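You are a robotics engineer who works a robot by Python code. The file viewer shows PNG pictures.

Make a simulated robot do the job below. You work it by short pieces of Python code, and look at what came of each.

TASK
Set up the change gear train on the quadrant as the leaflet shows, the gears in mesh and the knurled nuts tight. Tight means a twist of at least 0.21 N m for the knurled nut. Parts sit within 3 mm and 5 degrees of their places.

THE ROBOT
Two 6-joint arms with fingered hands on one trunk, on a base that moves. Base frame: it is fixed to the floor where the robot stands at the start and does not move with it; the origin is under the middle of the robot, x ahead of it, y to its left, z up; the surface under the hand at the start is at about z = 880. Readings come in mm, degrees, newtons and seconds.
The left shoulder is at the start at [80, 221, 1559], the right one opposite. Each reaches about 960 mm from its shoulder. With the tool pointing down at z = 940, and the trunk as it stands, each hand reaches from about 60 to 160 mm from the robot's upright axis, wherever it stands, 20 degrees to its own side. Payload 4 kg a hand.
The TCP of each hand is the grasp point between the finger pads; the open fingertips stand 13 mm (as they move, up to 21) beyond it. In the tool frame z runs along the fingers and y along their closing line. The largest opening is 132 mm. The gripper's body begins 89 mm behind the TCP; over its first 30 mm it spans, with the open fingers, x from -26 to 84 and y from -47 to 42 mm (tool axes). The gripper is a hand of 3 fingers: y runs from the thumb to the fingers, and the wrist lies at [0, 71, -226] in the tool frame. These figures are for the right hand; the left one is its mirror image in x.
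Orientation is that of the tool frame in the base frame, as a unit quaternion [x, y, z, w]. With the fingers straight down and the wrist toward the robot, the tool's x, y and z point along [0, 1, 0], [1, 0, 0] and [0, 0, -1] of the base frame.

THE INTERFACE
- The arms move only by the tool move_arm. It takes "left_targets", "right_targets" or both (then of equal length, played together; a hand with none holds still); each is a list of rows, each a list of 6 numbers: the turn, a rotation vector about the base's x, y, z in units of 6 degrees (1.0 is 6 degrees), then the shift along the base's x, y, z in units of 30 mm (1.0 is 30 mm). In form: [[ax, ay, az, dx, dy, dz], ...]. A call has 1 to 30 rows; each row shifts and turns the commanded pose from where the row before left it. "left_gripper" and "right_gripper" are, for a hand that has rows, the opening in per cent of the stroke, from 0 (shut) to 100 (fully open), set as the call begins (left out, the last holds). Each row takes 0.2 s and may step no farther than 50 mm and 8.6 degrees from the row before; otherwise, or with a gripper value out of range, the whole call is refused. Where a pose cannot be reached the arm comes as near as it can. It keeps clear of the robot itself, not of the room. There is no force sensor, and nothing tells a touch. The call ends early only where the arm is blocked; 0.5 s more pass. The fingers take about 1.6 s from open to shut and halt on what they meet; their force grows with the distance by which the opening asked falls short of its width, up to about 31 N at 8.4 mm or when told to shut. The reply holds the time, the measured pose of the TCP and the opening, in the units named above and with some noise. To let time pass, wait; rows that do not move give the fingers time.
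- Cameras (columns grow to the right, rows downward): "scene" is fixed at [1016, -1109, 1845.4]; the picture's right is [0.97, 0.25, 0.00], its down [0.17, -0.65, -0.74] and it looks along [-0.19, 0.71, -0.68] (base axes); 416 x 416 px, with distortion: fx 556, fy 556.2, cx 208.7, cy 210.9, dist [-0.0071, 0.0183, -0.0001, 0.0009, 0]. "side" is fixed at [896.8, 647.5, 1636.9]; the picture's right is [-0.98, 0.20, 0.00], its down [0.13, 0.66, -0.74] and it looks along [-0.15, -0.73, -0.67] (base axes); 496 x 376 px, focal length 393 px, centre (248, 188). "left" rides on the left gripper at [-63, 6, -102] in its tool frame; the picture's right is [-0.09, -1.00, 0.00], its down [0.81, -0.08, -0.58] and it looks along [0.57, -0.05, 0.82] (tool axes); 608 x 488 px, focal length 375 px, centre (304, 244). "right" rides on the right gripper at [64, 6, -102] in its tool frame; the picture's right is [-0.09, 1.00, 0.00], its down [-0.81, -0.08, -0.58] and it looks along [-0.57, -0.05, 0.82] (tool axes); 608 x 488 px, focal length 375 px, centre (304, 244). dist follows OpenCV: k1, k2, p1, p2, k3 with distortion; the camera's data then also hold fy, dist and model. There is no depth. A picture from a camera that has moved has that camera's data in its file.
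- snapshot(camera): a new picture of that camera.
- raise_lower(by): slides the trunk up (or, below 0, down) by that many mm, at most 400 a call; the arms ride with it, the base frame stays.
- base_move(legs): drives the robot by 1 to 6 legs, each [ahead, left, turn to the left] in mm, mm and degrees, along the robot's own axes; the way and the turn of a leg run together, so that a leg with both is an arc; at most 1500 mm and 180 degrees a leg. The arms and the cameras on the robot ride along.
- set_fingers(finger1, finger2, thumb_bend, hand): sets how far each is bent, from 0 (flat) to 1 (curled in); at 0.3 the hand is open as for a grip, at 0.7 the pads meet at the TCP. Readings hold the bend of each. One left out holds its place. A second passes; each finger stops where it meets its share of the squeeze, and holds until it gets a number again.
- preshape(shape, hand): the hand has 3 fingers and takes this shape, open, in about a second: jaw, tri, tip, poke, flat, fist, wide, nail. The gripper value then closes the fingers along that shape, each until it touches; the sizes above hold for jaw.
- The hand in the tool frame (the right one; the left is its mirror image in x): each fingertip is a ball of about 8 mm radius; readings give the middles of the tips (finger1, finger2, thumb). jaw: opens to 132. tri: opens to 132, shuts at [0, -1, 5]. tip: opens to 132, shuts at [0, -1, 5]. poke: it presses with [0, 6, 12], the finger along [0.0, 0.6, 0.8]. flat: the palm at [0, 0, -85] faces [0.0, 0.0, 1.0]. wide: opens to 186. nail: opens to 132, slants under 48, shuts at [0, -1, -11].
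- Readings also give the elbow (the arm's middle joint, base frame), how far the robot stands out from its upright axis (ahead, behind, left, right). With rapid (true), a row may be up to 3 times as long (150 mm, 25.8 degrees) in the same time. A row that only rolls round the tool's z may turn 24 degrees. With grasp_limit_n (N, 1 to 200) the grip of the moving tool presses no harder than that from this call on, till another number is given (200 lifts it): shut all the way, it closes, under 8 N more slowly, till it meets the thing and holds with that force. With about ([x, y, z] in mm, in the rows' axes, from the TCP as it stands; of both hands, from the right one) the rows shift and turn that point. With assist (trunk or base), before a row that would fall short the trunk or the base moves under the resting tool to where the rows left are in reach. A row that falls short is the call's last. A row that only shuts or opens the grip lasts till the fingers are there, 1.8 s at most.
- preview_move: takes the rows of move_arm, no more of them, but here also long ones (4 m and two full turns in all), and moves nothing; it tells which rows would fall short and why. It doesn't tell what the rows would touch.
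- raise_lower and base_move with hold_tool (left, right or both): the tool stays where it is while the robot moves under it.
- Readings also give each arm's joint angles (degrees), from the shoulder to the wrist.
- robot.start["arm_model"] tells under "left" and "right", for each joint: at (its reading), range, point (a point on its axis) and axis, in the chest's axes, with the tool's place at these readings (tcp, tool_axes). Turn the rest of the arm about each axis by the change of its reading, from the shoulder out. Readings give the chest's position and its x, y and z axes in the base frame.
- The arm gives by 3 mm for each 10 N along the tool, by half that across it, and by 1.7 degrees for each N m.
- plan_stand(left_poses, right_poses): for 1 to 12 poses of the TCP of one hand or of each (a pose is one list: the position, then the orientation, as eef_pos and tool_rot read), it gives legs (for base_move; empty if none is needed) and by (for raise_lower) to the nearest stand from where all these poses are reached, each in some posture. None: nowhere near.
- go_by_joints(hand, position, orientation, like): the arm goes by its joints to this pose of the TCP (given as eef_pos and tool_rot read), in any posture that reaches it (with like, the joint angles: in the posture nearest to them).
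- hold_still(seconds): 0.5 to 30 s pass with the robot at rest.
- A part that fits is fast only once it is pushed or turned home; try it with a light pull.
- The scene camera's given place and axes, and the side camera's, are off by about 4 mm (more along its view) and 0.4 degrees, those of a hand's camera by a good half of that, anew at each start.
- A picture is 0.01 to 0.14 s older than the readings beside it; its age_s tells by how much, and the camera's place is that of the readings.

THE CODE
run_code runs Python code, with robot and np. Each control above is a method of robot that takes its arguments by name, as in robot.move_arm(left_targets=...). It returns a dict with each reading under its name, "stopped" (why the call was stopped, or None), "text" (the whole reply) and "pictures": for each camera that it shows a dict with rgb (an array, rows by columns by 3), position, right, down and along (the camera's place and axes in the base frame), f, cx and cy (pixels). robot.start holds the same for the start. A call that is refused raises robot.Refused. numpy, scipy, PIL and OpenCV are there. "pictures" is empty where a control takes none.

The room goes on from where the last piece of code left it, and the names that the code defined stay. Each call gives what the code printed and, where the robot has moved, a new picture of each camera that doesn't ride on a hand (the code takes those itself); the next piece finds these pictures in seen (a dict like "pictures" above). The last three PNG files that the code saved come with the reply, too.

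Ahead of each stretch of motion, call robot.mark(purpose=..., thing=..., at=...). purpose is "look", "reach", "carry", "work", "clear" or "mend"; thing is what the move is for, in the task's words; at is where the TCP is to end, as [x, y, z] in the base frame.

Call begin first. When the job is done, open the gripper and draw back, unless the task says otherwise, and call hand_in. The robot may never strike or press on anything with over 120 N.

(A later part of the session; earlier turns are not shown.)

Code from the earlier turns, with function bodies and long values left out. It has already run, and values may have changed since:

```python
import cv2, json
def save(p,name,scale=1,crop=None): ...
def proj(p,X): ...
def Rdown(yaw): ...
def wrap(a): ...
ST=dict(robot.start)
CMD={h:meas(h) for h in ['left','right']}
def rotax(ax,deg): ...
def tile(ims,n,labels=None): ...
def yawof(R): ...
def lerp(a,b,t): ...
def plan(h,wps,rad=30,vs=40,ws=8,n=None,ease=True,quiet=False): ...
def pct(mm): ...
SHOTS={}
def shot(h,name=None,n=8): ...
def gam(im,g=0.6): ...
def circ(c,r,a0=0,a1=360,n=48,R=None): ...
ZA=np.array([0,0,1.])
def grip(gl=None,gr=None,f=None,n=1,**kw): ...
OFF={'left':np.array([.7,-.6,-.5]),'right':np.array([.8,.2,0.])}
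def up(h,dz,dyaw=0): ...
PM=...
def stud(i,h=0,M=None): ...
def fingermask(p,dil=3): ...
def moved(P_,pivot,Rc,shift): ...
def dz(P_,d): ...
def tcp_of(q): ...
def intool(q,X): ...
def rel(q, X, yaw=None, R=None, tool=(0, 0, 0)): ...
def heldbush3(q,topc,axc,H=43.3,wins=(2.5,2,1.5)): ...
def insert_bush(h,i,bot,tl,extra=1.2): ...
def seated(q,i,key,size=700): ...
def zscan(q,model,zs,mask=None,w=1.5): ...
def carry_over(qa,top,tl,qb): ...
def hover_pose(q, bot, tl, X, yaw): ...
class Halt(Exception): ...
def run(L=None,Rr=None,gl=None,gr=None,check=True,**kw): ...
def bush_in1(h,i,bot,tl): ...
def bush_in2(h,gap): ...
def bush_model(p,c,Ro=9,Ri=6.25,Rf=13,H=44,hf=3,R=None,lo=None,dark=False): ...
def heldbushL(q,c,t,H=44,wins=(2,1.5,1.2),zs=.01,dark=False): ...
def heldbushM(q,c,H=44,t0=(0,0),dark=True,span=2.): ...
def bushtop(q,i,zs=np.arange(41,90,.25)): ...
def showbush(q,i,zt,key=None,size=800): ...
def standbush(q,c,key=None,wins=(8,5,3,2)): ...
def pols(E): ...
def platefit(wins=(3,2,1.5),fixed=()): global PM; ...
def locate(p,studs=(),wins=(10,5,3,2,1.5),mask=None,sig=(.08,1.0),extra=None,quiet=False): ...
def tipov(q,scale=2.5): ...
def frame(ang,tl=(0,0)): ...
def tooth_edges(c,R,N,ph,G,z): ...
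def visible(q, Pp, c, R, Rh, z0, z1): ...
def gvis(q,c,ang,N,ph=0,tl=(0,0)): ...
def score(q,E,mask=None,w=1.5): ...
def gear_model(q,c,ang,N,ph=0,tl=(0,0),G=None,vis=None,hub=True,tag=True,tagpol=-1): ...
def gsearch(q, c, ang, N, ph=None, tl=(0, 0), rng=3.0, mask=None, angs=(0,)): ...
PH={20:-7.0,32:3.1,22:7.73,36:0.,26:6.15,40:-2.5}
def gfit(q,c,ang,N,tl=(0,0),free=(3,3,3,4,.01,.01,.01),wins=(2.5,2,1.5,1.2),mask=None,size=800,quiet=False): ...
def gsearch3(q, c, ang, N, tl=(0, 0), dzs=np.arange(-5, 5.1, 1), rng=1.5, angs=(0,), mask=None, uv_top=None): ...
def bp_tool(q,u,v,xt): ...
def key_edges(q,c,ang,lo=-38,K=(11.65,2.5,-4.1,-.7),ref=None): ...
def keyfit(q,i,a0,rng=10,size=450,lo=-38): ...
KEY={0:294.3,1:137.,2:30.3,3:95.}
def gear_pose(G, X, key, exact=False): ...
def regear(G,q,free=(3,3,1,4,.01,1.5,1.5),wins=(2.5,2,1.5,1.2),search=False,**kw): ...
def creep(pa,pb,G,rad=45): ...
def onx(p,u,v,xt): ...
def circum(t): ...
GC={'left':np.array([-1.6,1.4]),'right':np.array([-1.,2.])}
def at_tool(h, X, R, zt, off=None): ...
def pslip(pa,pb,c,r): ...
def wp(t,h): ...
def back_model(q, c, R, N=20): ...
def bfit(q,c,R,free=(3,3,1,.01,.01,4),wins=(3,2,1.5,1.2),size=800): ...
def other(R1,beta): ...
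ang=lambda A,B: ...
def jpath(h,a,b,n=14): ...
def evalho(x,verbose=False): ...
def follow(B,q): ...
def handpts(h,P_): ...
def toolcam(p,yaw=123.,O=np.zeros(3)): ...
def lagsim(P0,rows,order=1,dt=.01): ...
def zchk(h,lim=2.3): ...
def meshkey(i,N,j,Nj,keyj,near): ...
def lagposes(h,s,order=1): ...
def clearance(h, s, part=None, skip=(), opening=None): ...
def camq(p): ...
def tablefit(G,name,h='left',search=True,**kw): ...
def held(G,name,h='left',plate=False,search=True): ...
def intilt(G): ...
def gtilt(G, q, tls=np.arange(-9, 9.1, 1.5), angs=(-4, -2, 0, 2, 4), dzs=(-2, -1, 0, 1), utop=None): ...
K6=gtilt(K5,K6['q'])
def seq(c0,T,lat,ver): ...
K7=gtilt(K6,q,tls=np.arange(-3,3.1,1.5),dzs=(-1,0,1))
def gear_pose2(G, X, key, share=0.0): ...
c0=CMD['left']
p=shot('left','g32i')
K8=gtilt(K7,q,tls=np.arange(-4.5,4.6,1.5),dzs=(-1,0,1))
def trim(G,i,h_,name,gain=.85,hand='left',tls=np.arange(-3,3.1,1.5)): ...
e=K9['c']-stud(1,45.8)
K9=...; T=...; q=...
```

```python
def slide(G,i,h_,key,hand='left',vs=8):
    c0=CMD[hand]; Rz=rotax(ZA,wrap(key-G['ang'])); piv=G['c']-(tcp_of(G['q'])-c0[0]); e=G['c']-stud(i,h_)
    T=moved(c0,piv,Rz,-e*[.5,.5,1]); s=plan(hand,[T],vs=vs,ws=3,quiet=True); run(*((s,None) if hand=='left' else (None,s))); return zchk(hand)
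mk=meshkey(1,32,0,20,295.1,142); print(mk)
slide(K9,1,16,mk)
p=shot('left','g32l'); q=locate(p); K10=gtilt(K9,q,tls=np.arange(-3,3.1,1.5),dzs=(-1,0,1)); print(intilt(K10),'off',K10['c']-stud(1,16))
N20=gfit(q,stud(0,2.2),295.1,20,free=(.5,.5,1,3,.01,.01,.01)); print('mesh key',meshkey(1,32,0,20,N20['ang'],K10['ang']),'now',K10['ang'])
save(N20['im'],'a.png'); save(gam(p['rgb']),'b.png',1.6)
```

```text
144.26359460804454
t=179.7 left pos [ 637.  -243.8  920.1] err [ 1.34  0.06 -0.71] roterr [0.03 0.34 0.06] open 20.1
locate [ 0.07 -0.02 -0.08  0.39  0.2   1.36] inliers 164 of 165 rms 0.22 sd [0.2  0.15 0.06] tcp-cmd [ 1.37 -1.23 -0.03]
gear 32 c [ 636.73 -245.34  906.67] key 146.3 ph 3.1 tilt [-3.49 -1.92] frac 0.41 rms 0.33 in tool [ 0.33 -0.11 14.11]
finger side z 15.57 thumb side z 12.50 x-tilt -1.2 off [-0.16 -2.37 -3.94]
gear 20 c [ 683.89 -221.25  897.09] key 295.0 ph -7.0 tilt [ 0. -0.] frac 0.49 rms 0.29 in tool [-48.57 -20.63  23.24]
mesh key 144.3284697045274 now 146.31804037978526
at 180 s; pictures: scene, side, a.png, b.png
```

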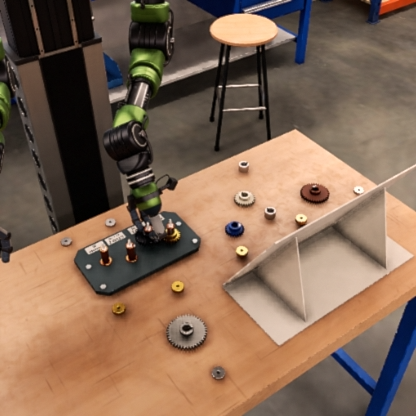

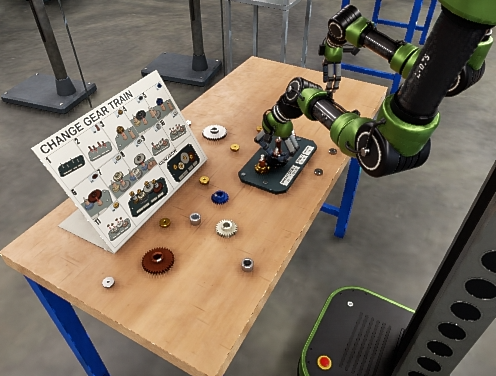

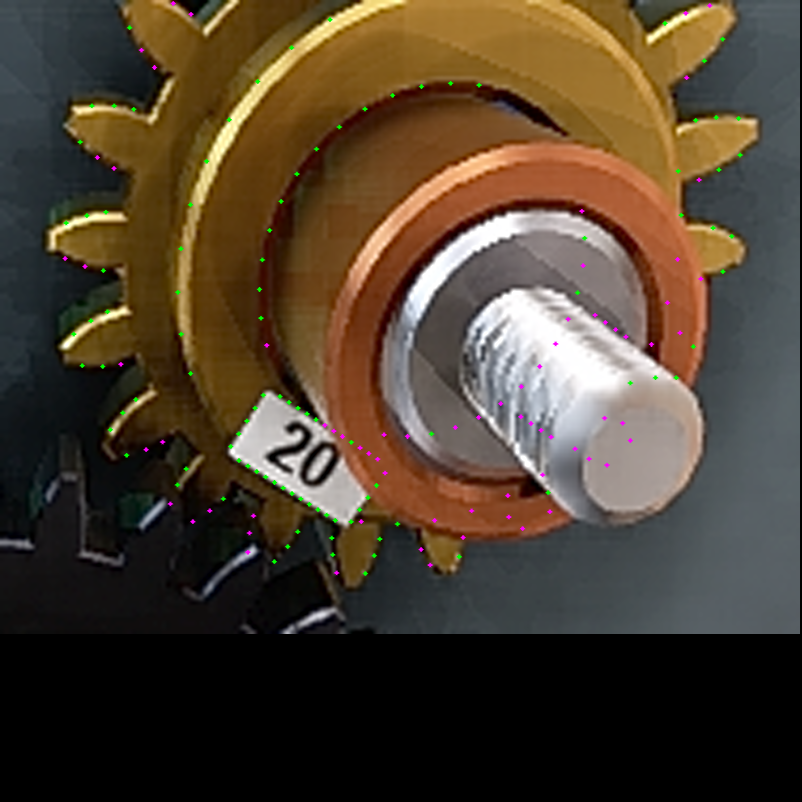

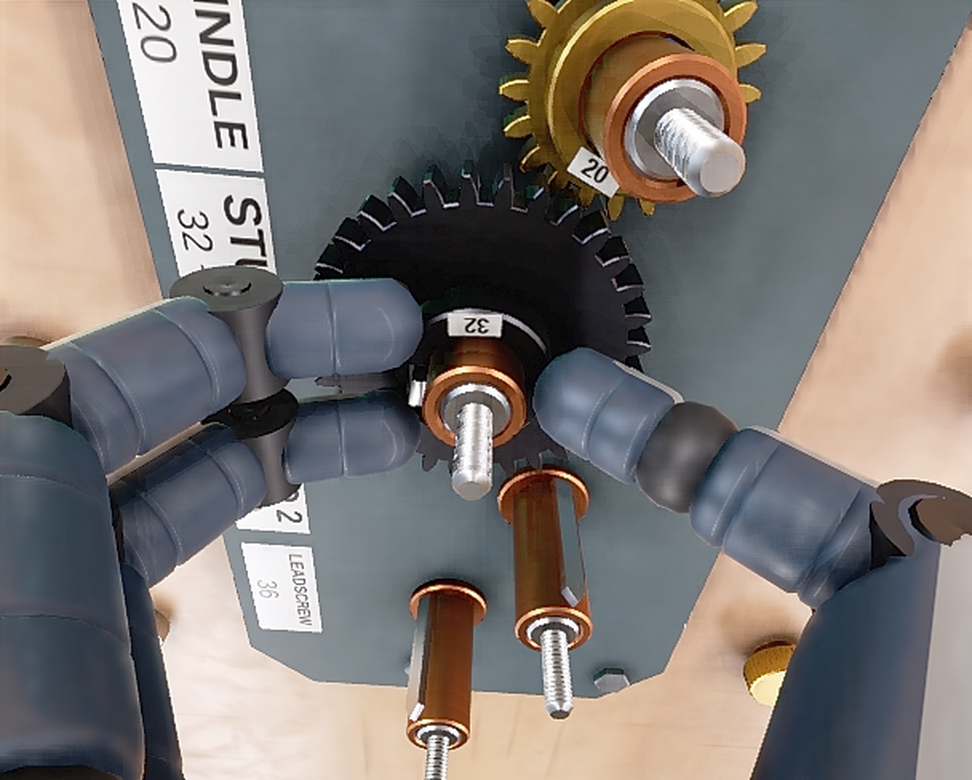

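```python
def studmask(q,parts=()):
    m=np.zeros(q['rgb'].shape[:2],np.uint8)
    for i,r,h0,h1 in parts:
        X=np.r_[circ(stud(i,h0),r,n=20)[0],circ(stud(i,h1),r,n=20)[0]]
        if (((X-q['position'])@q['along'])>15).all(): cv2.fillConvexPoly(m,cv2.convexHull(proj(q,X).round().astype(np.int32)),1)
    return m>0
def onstud(q,i,N,h0,k0,hr=4,kr=6,extra=(),size=800):
    m=studmask(q,[(i,9.6,h0+21,44)]+[(j,3.5,44,62.5) for j in range(4)]+[(j,10,h0+12,44) for j in range(4) if j!=i]+list(extra))
    if N!=22: m|=fingermask(q,3)
    tp=0 if N in(26,40) else -1; v=gvis(q,stud(i,h0),k0,N,PH[N],(0,0))
    sc=[(score(q,gear_model(q,stud(i,h),k,N,PH[N],vis=v,tagpol=tp),m),h,k) for h in np.arange(h0-hr,h0+hr+.1,.5) for k in np.arange(k0-kr,k0+kr+.1,.5)]
    _,h,k=max(sc); G=gfit(q,stud(i,h),k,N,free=(.3,.3,1,2,.01,.5,.5),wins=(1.5,1.2),mask=m,size=size,quiet=True); G['h']=G['c'][2]-PM['z']
    print('g%d on s%d h %.1f key %.1f off'%(N,i,G['h'],G['ang']),np.round((G['c']-stud(i))[:2],2),'tilt',G['tl'],'frac %.2f'%G['inf']['frac'],'in tool',intool(q,G['c'])); return G
K10=onstud(q,1,32,15,144); save(K10['im'],'a.png')
```

```text
g32 on s1 h 14.5 key 143.8 off [-0.29  0.2 ] tilt [-0.21  0.13] frac 0.46 in tool [-1.55  1.68 11.73]
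at 180 s; pictures: a.png
```

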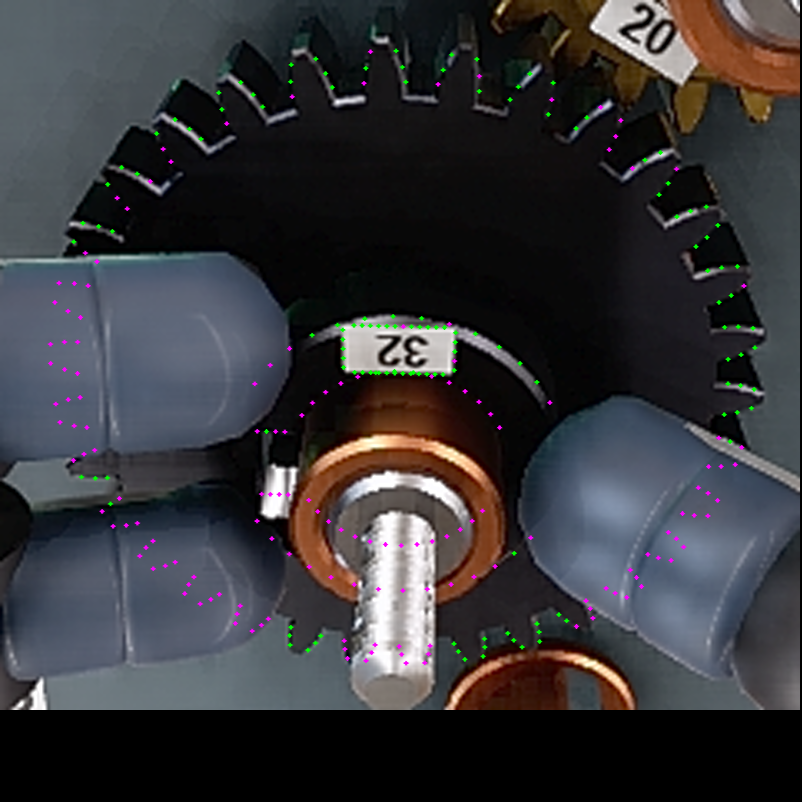

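```python
slide(K10,1,1.0,144.3,vs=4.5)
p=shot('left','g32m'); q=locate(p); K11=onstud(q,1,32,3,144,hr=3.5,kr=3); print(ST['left_opening'])
N20=onstud(q,0,20,2.5,295,hr=2,kr=4,size=800); print(meshkey(1,32,0,20,N20['ang'],K11['ang']))
save(tile([K11['im'],N20['im']],2),'a.png'); save(gam(p['rgb'],.45),'b.png',1.6)
```

```text
t=181.1 left pos [ 637.  -244.   908.8] err [ 1.17 -0.04  1.45] roterr [-0.23  0.09 -0.09] open 20.1
locate [ 0.06  0.02 -0.04 -0.04  0.09  1.35] inliers 161 of 165 rms 0.22 sd [0.19 0.14 0.06] tcp-cmd [ 0.94 -0.48  1.61]
g32 on s1 h 2.8 key 144.1 off [-0.3   0.09] tilt [-0.21  0.1 ] frac 0.37 in tool [-1.14  0.99 11.53]
20.1
g20 on s0 h 2.7 key 295.6 off [ 0.02 -0.01] tilt [ 0.83 -1.45] frac 0.41 in tool [-48.5  -21.64  11.18]
143.9539578826575
at 181 s; pictures: scene, side, a.png, b.png
```

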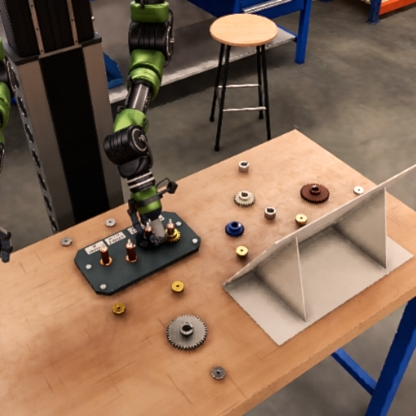

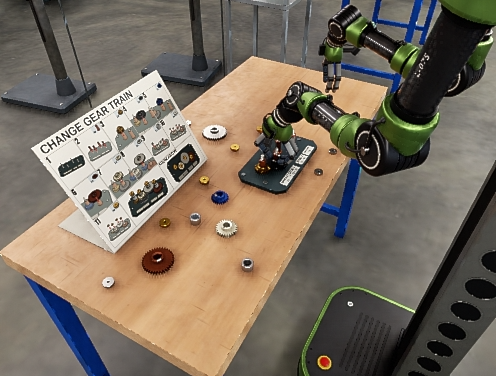

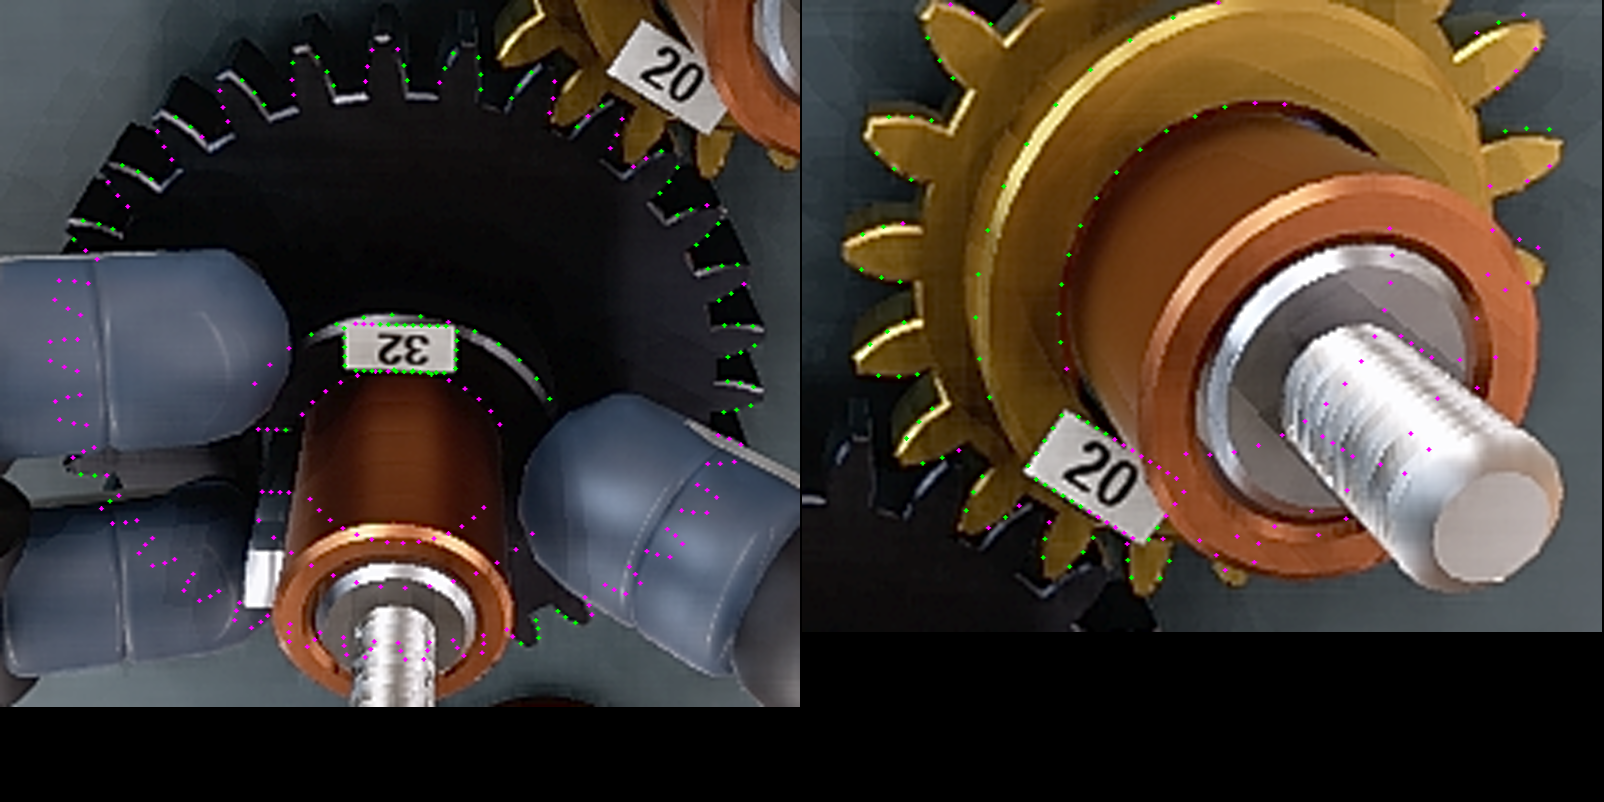

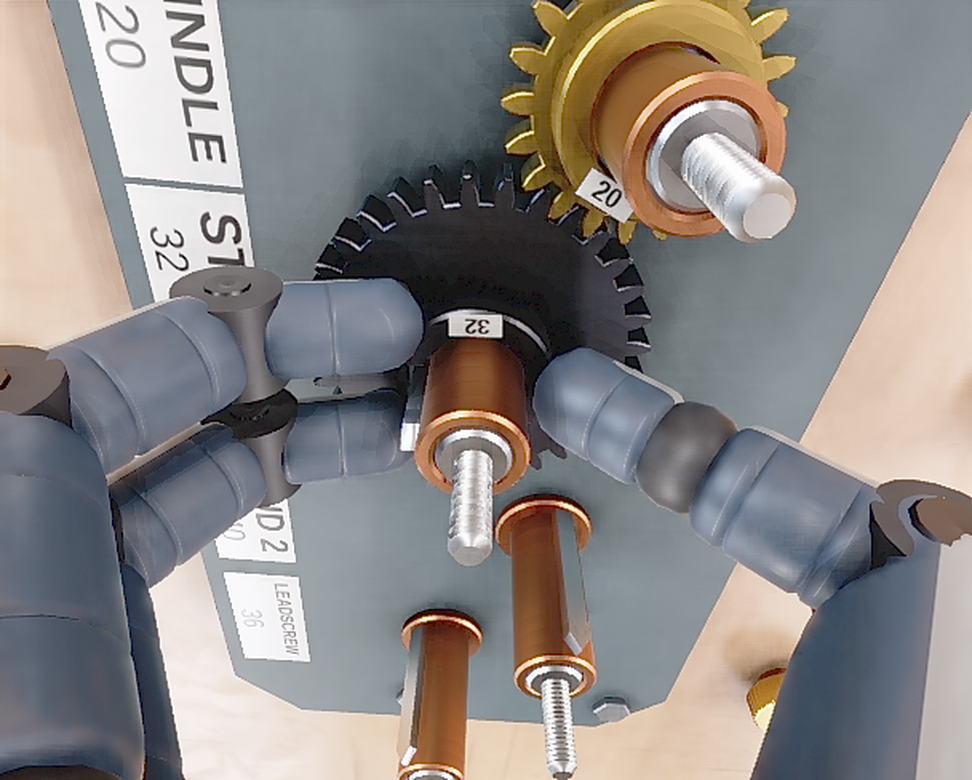

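```python
KEY[1]=144.1
qq=locate(SHOTS['20_r1'],quiet=True); c,a=gsearch3(qq,np.array([821.3,-143,879.2]),98,22,dzs=[0],rng=3,angs=range(-9,10,3))
J0=gfit(qq,c,a,22,free=(3,3,.01,4,3,.01,.01),size=500)
k,im=keyfit(q,2,KEY[2],size=500); k3,im3=keyfit(q,3,KEY[3],size=500); save(tile([J0['im'],im,im3],3),'a.png')
yaw=137+J0['ang']-KEY[2]; print(yaw)
OFF['left']=np.array([1.5,-.6,-1.])
P1=at_tool('left',J0['c'],Rdown(yaw),24)
robot.mark(purpose='clear',thing='32-tooth gear',at=[float(x) for x in CMD['left'][0]+[0,0,80]])
grip(gl=pct(36))
robot.mark(purpose='reach',thing='22-tooth gear',at=[float(x) for x in P1[0]])
s=plan('left',[up('left',92),(np.r_[P1[0][:2],985],P1[1]),P1],rad=[22,45],vs=32,ws=7)
assert clearance('left',s)>5
run(s)
J1=tablefit(J0,'g22a',free=(3,3,3,4,3,.01,.01)); save(J1['im'],'c.png'); save(gam(J1['q']['rgb']),'b.png',1.6)
```

```text
gear 22 c [ 822.51 -141.04  879.2 ] key 102.9 ph 8.15 tilt [-0.  0.] frac 0.84 rms 0.32 in tool [-157.51   11.28  100.16]
key 2 29.3 29.4 score 26.0 4.5 frac 0.79
key 3 95.5 95.2 score 27.0 6.8 frac 0.85
209.56440124030945
t=182.3 left pos [ 637.7 -243.3  908.1] err [1.87 0.66 0.75] roterr [-0.23  0.09 -0.09] open 36.1
left tips [[-12.2, 26.2, -10.2], [12.3, 25.2, -10.8], [0.9, -27.8, -11.7]] [0.63, 0.64, 0.48]
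left rows 17 min margin 27.2 max joint step 6.7
left clearance {'tips': np.float64(14.0)}
t=186.2 left pos [ 825.6 -141.6  905. ] err [ 2.58 -0.45  0.8 ] roterr [ 0.06  0.1  -0.23] open 35.9
gear 22 c [ 819.41 -141.75  879.87] key 103.4 ph 7.66 tilt [0. 0.] frac 0.84 rms 0.25 in tool [-1.64  4.87 26.13]
at 186 s; pictures: scene, side, a.png, c.png, b.png
```

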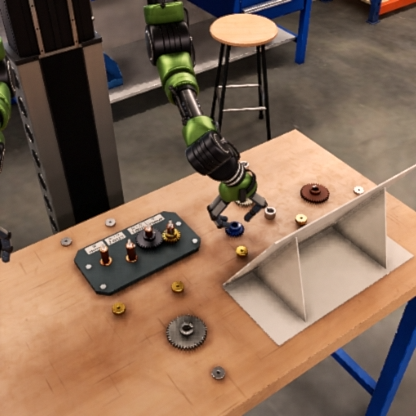

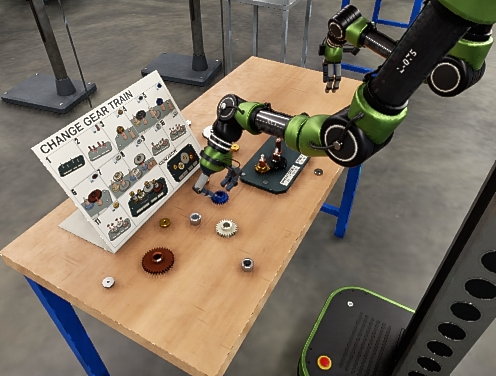

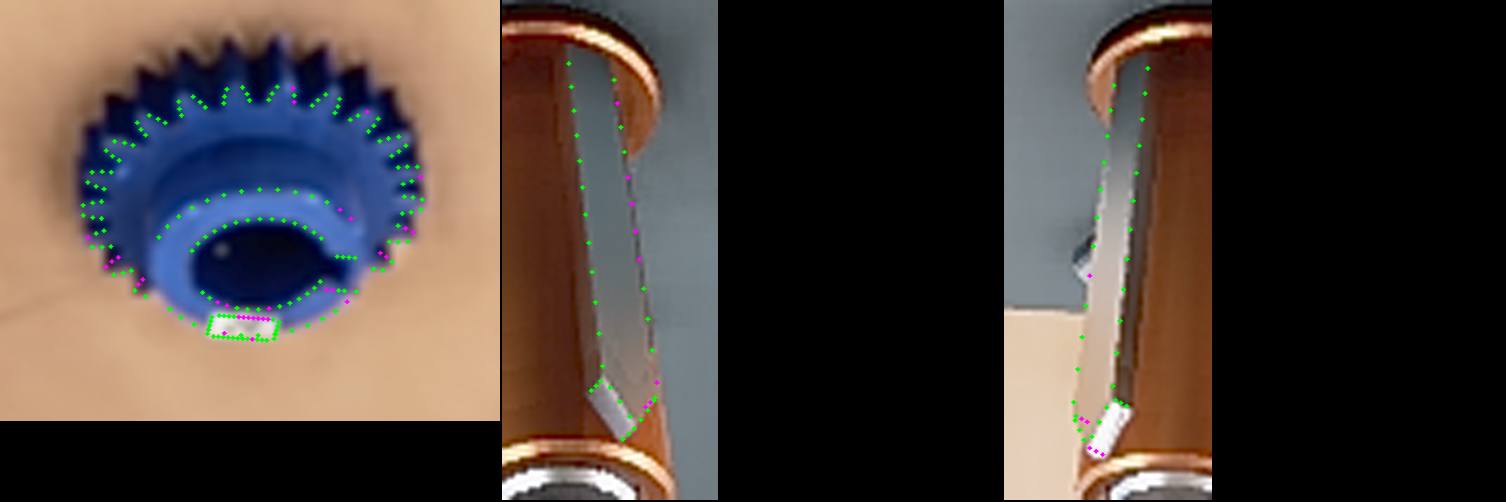

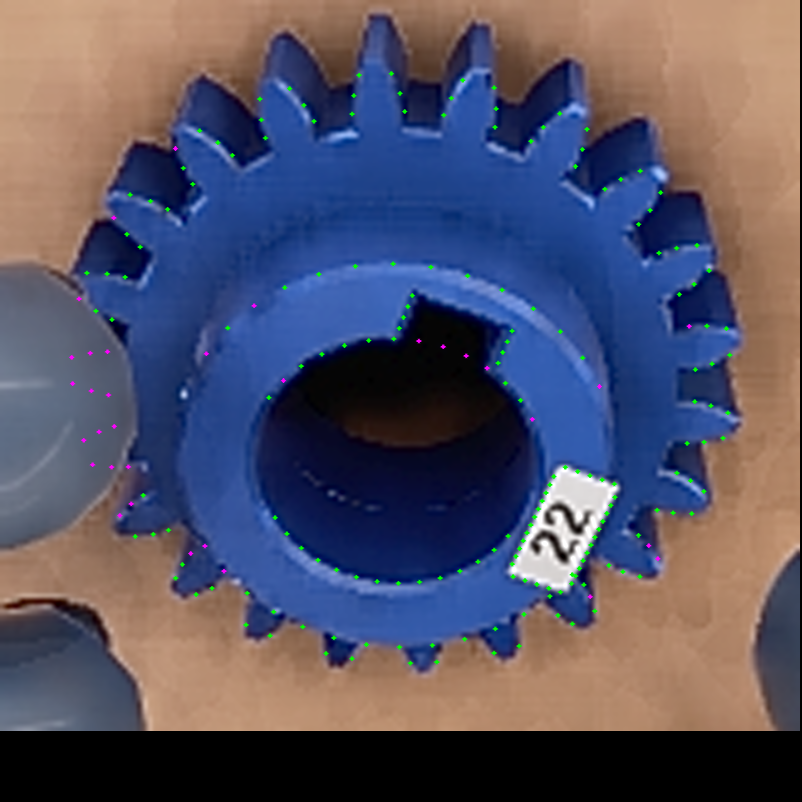

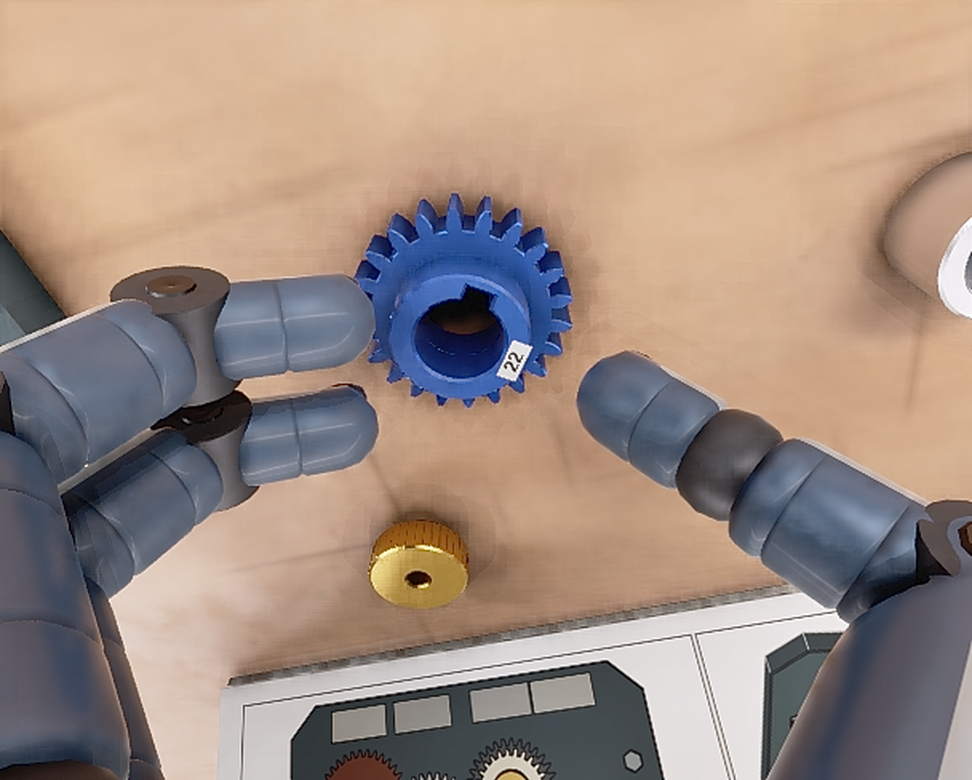

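```python
KEY[2]=29.4; KEY[3]=95.2
def land(G,name,yaw,op,h='left',zt=7.8,f=12):
    P2=rel(G['q'],G['c'],yaw,tool=(GC[h][0]-.3,2.0,zt)); c0=CMD[h]; s=seq(c0,P2,[.6,1,1,1,1],[.15,.45,.72,.9,1])
    if h=='left': run(s,gl=pct(op))
    else: run(None,s,gr=pct(op))
    G2=tablefit(G,name,h); t=intool(G2['q'],G2['c'])
    if t[2]<10.4 and abs(t[1]-2)<2.6 and abs(t[0]-GC[h][0])<2.6:
        grip(**{'gl' if h=='left' else 'gr':0},f=f); print(circum(ST[h+'_fingertips'])); G2=tablefit(G2,name+'c',h)
    else: print('not closed')
    return G2
J2=land(J1,'g22b',209.6,29)
save(J2['im'],'a.png'); save(gam(J2['q']['rgb']),'b.png',1.6)
```

```text
t=187.9 left pos [ 823.6 -142.4  888.1] err [2.94 0.39 2.23] roterr [ 0.26 -0.02 -0.11] open 29.1
gear 22 c [ 818.98 -142.96  879.36] key 103.3 ph 7.73 tilt [-0. -0.] frac 0.72 rms 0.27 in tool [-2.46  2.74  8.94]
t=188.8 left pos [ 823.  -142.7  886.7] err [2.34 0.09 0.83] roterr [ 0.26 -0.02 -0.11] open 24.6
left tips [[-11.7, 20.1, -11.6], [11.9, 18.4, -11.4], [0.2, -19.3, -14.7]] [0.69, 0.7, 0.48]
[-1.1  2.3 12.7]
gear 22 c [ 819.16 -142.95  878.5 ] key 102.5 ph 7.73 tilt [-0. -0.] frac 0.66 rms 0.29 in tool [-2.72  2.17  8.  ]
at 189 s; pictures: scene, side, a.png, b.png
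```

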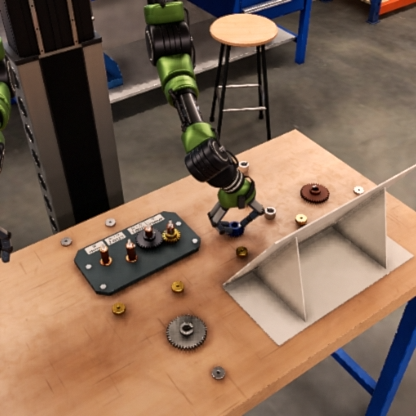

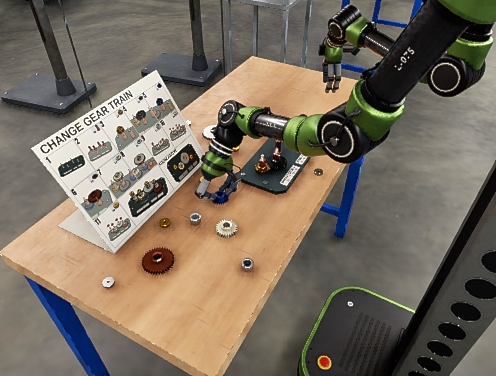

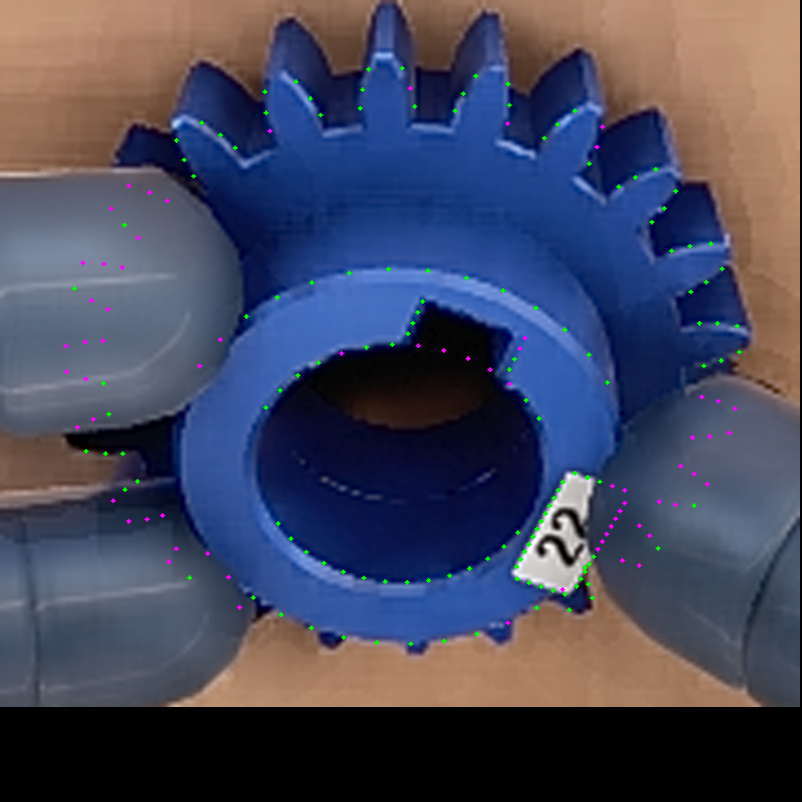

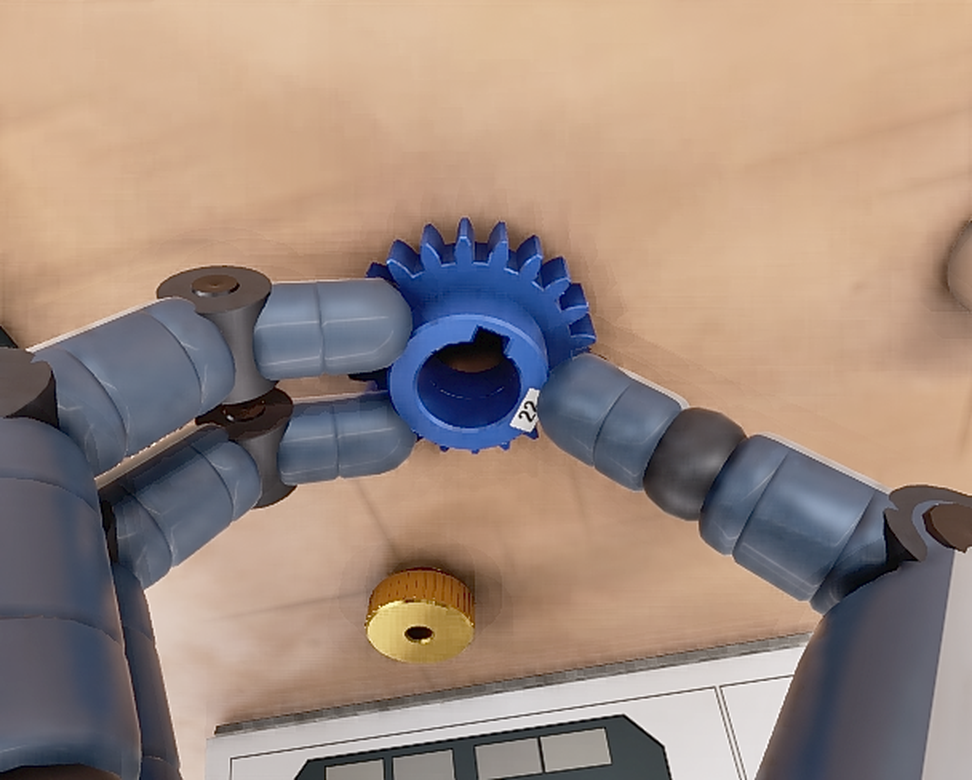

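```python
robot.mark(purpose='carry',thing='22-tooth gear',at=[float(x) for x in stud(2,13)])
run([up('left',d) for d in (2,7,14,21,25)])
J3=gtilt(J2,camq(shot('left','g22d')),tls=np.arange(-4.5,4.6,1.5),dzs=(-2,-1,0)); print(intilt(J3),circum(ST['left_fingertips']),ST['left_fingertips'])
save(J3['im'],'a.png')
```

```text
t=190.3 left pos [ 823.  -141.7  909. ] err [ 2.34  1.09 -1.87] roterr [ 0.12  0.2  -0.17] open 23.7
gear 22 c [ 818.98 -141.06  901.29] key 102.5 ph 7.73 tilt [0.21 1.09] frac 0.62 rms 0.3 in tool [-2.91  2.72  8.51]
finger side z 8.23 thumb side z 8.82 x-tilt 0.7 [-1.1  1.9 13. ] [[-11.7, 20.1, -11.6], [11.9, 18.4, -11.4], [0.1, -20.1, -12.9]]
at 190 s; pictures: scene, side, a.png
```

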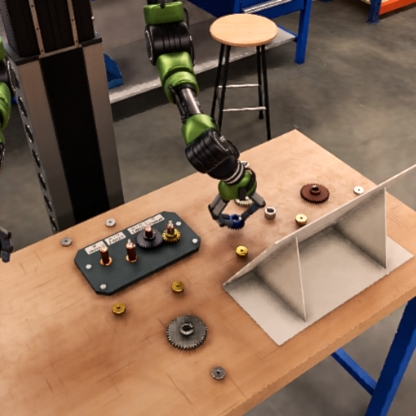

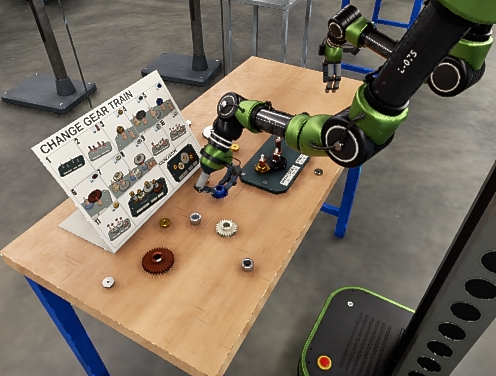

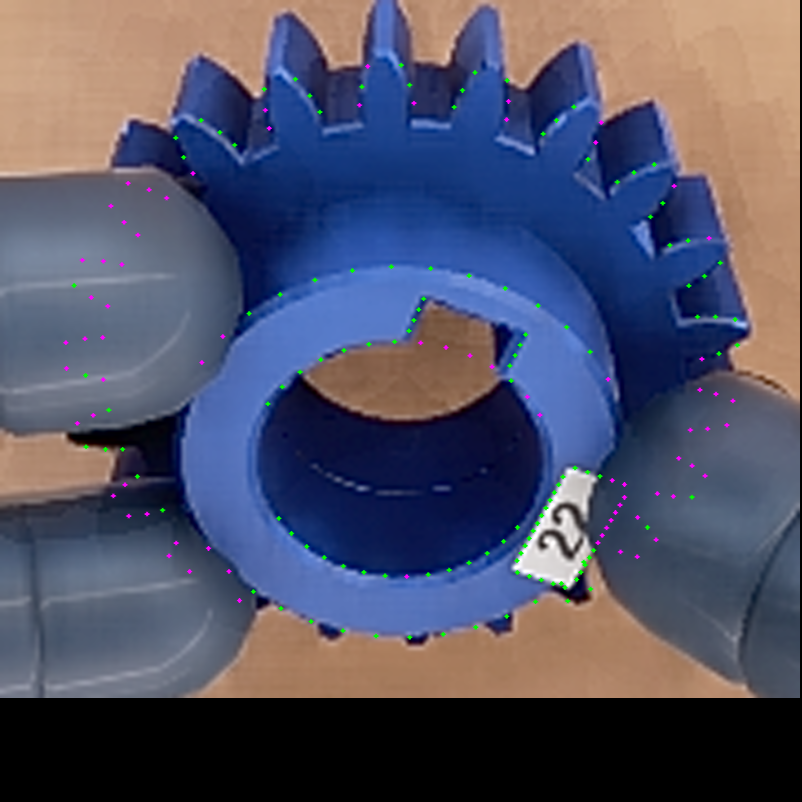

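```python
OFF['left']=np.array([.8,-1.3,-.3])
def carry(G,i,key,h='left',via=None,hh=72,extra=16,vs=18,ws=5):
    Rl=gear_pose(G,stud(i,hh),key)[1]; R=lerp((ZA,Rdown(yawof(Rl))),(ZA,Rl),.4)[1]; b=intool(G['q'],G['c']); hov=(stud(i,hh)-R@b-OFF[h],R)
    c0=CMD[h]; d=np.linalg.norm(hov[0][:2]-c0[0][:2]); t=max(0,1-150/d)
    mid=lerp(c0,hov,t); mid=(np.r_[mid[0][:2] if via is None else via,hov[0][2]+extra],mid[1])
    s=plan(h,[mid,dz(hov,extra),hov],rad=[35,10],vs=vs,ws=ws); print('yaw',round(yawof(R),1))
    assert clearance(h,s,part=(G['N']+2 if G['N'] else 14.6,b[2],3),skip=(i,))>7
    run(*((s,None) if h=='left' else (None,s)))
carry(J3,2,KEY[2])
p=shot('left','g22e'); q=locate(p); J4=gtilt(J3,q,tls=np.arange(-6,6.1,1.5),dzs=(-2,-1,0,1)); print(intilt(J4),'off',J4['c']-stud(2,72))
save(J4['im'],'a.png'); save(gam(p['rgb']),'b.png',1.6)
```

```text
left rows 20 min margin 33.9 max joint step 3.1
yaw 136.5
left clearance {'tips': np.float64(24.0), 'part': np.float64(15.8)}
t=194.8 left pos [ 615.5 -308.3  975.7] err [ 1.99 -0.45  0.26] roterr [-0.13 -0.07 -0.12] open 23.7
locate [-0.06 -0.01  0.01  1.23  0.42 -0.17] inliers 97 of 99 rms 0.22 sd [0.25 0.25 0.13] tcp-cmd [ 1.88 -0.83  1.05]
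gear 22 c [ 615.61 -305.44  968.33] key 29.3 ph 7.73 tilt [0.62 0.04] frac 0.61 rms 0.27 in tool [-2.55  2.11  8.13]
finger side z 7.87 thumb side z 8.43 x-tilt 0.7 off [ 1.27 -0.21  1.73]
at 195 s; pictures: scene, side, a.png, b.png
```

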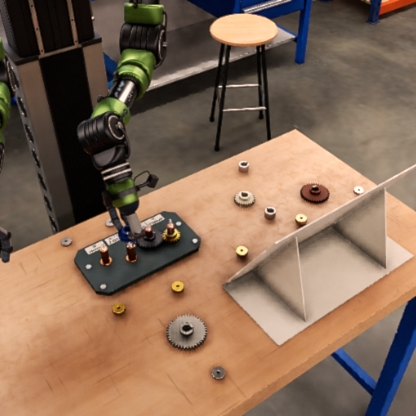

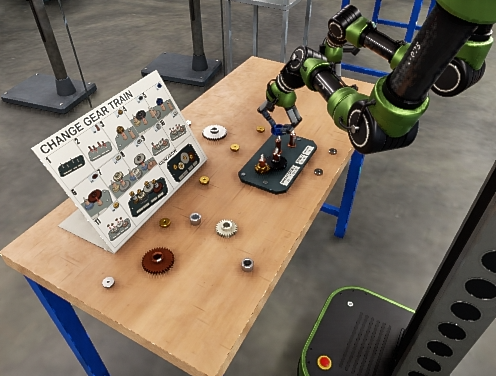

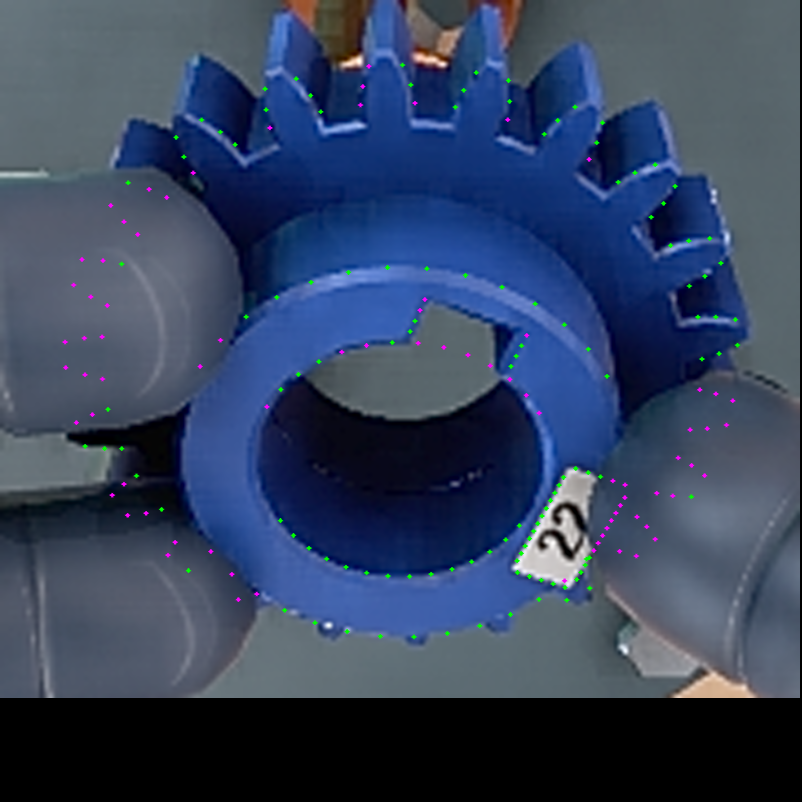

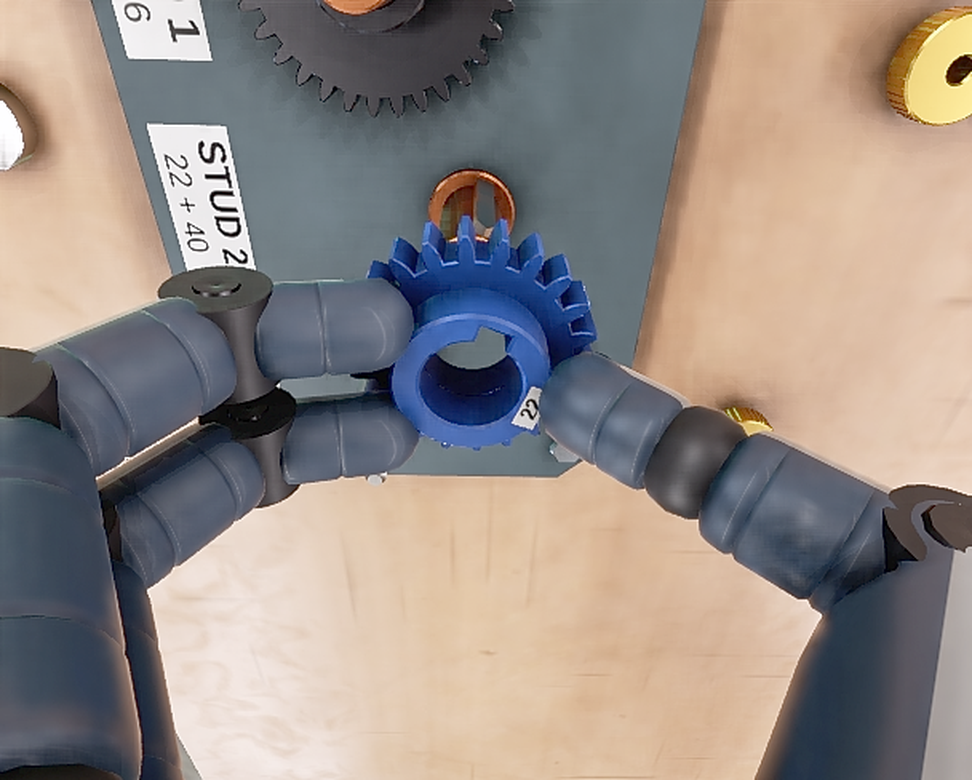

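```python
def remeas(G,name,h,tr=3):
    q=locate(shot(h,name),quiet=True); return gtilt(G,q,tls=np.arange(-tr,tr+.1,1.5),dzs=(-1,0,1))
def R1_(h,s,**kw): return run(s,None,**kw) if h=='left' else run(None,s,**kw)
def enter(G,i,key,name,h='left',share=.6):
    T=gear_pose2(G,stud(i,46.8),key,share); R1_(h,seq(CMD[h],T,[.5,.9,1,1,1],[.15,.45,.75,.93,1]))
    G=remeas(G,name+'1',h,4.5); e=G['c']-stud(i,46.8); print(intilt(G),'off',e)
    for k in range(2):
        if np.hypot(*e[:2])<1.15: break
        G=trim(G,i,46.3-.3*k,name+'t%d'%k,hand=h); e=G['c']-stud(i,46.3)
    if np.hypot(*e[:2])>=1.15 or np.abs(G['tl']).max()>3.5 or abs(wrap(G['ang']-key))>3: print('not entered'); return G
    T=(CMD[h][0]-[e[0]*.6,e[1]*.6,0],CMD[h][1]); d=G['c'][2]-PM['z']-36.5
    R1_(h,[dz(T,-d*t) for t in (.15,.42,.75,1)]); zchk(h)
    G=remeas(G,name+'2',h,4.5); G['h']=G['c'][2]-PM['z']; print(intilt(G),'off',G['c']-stud(i,36.5)); return G
J5=enter(J4,2,KEY[2],'g22f'); save(J5['im'],'a.png')
if J5.get('h',99)<38.5:
    slide(J5,2,1.2,J5['ang'],vs=9)
    p=shot('left','g22g'); q=locate(p); J6=onstud(q,2,22,3,J5['ang'],hr=3.5,kr=3); save(J6['im'],'c.png'); save(gam(p['rgb']),'b.png',1.6)
```

```text
t=196.5 left pos [ 613.1 -309.4  946.5] err [ 0.86 -1.79 -2.02] roterr [ 0.07 -0.07 -0.24] open 23.7
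gear 22 c [ 613.65 -306.76  939.79] key 29.3 ph 7.73 tilt [0.6  0.23] frac 0.63 rms 0.27 in tool [-2.69  2.39  8.44]
finger side z 8.09 thumb side z 8.82 x-tilt 0.7 off [-0.7  -1.53 -1.61]
t=197.4 left pos [ 615.3 -305.9  948.8] err [ 2.47  0.41 -0.83] roterr [ 0.07 -0.07 -0.24] open 23.6
gear 22 c [ 614.39 -304.55  941.06] key 29.1 ph 7.73 tilt [0.54 1.08] frac 0.6 rms 0.3 in tool [-2.8   2.2   8.53]
finger side z 7.99 thumb side z 9.13 x-tilt 0.1 off [0.05 0.68 0.16]
t=198.5 left pos [ 613.5 -307.1  939.7] err [ 0.7  -0.38  0.02] roterr [ 0.07 -0.07 -0.24] open 23.6
gear 22 c [ 613.82 -305.13  931.39] key 28.7 ph 7.73 tilt [-0.77  2.16] frac 0.62 rms 0.27 in tool [-2.12  1.93  8.66]
finger side z 8.15 thumb side z 9.22 x-tilt -1.6 off [-0.52  0.1   0.29]
t=200.2 left pos [ 613.7 -307.1  905.1] err [ 0.64 -0.33  1.01] roterr [ 0.17 -0.02 -0.24] open 23.7
locate [ 0.03 -0.11  0.01  0.52 -0.31  1.16] inliers 77 of 79 rms 0.18 sd [0.14 0.12 0.06] tcp-cmd [ 0.83 -1.77  1.9 ]
g22 on s2 h 2.4 key 28.5 off [-0.28 -0.16] tilt [-0.51  0.1 ] frac 0.43 in tool [-2.47  2.11  8.93]
at 200 s; pictures: scene, side, a.png, c.png, b.png
```

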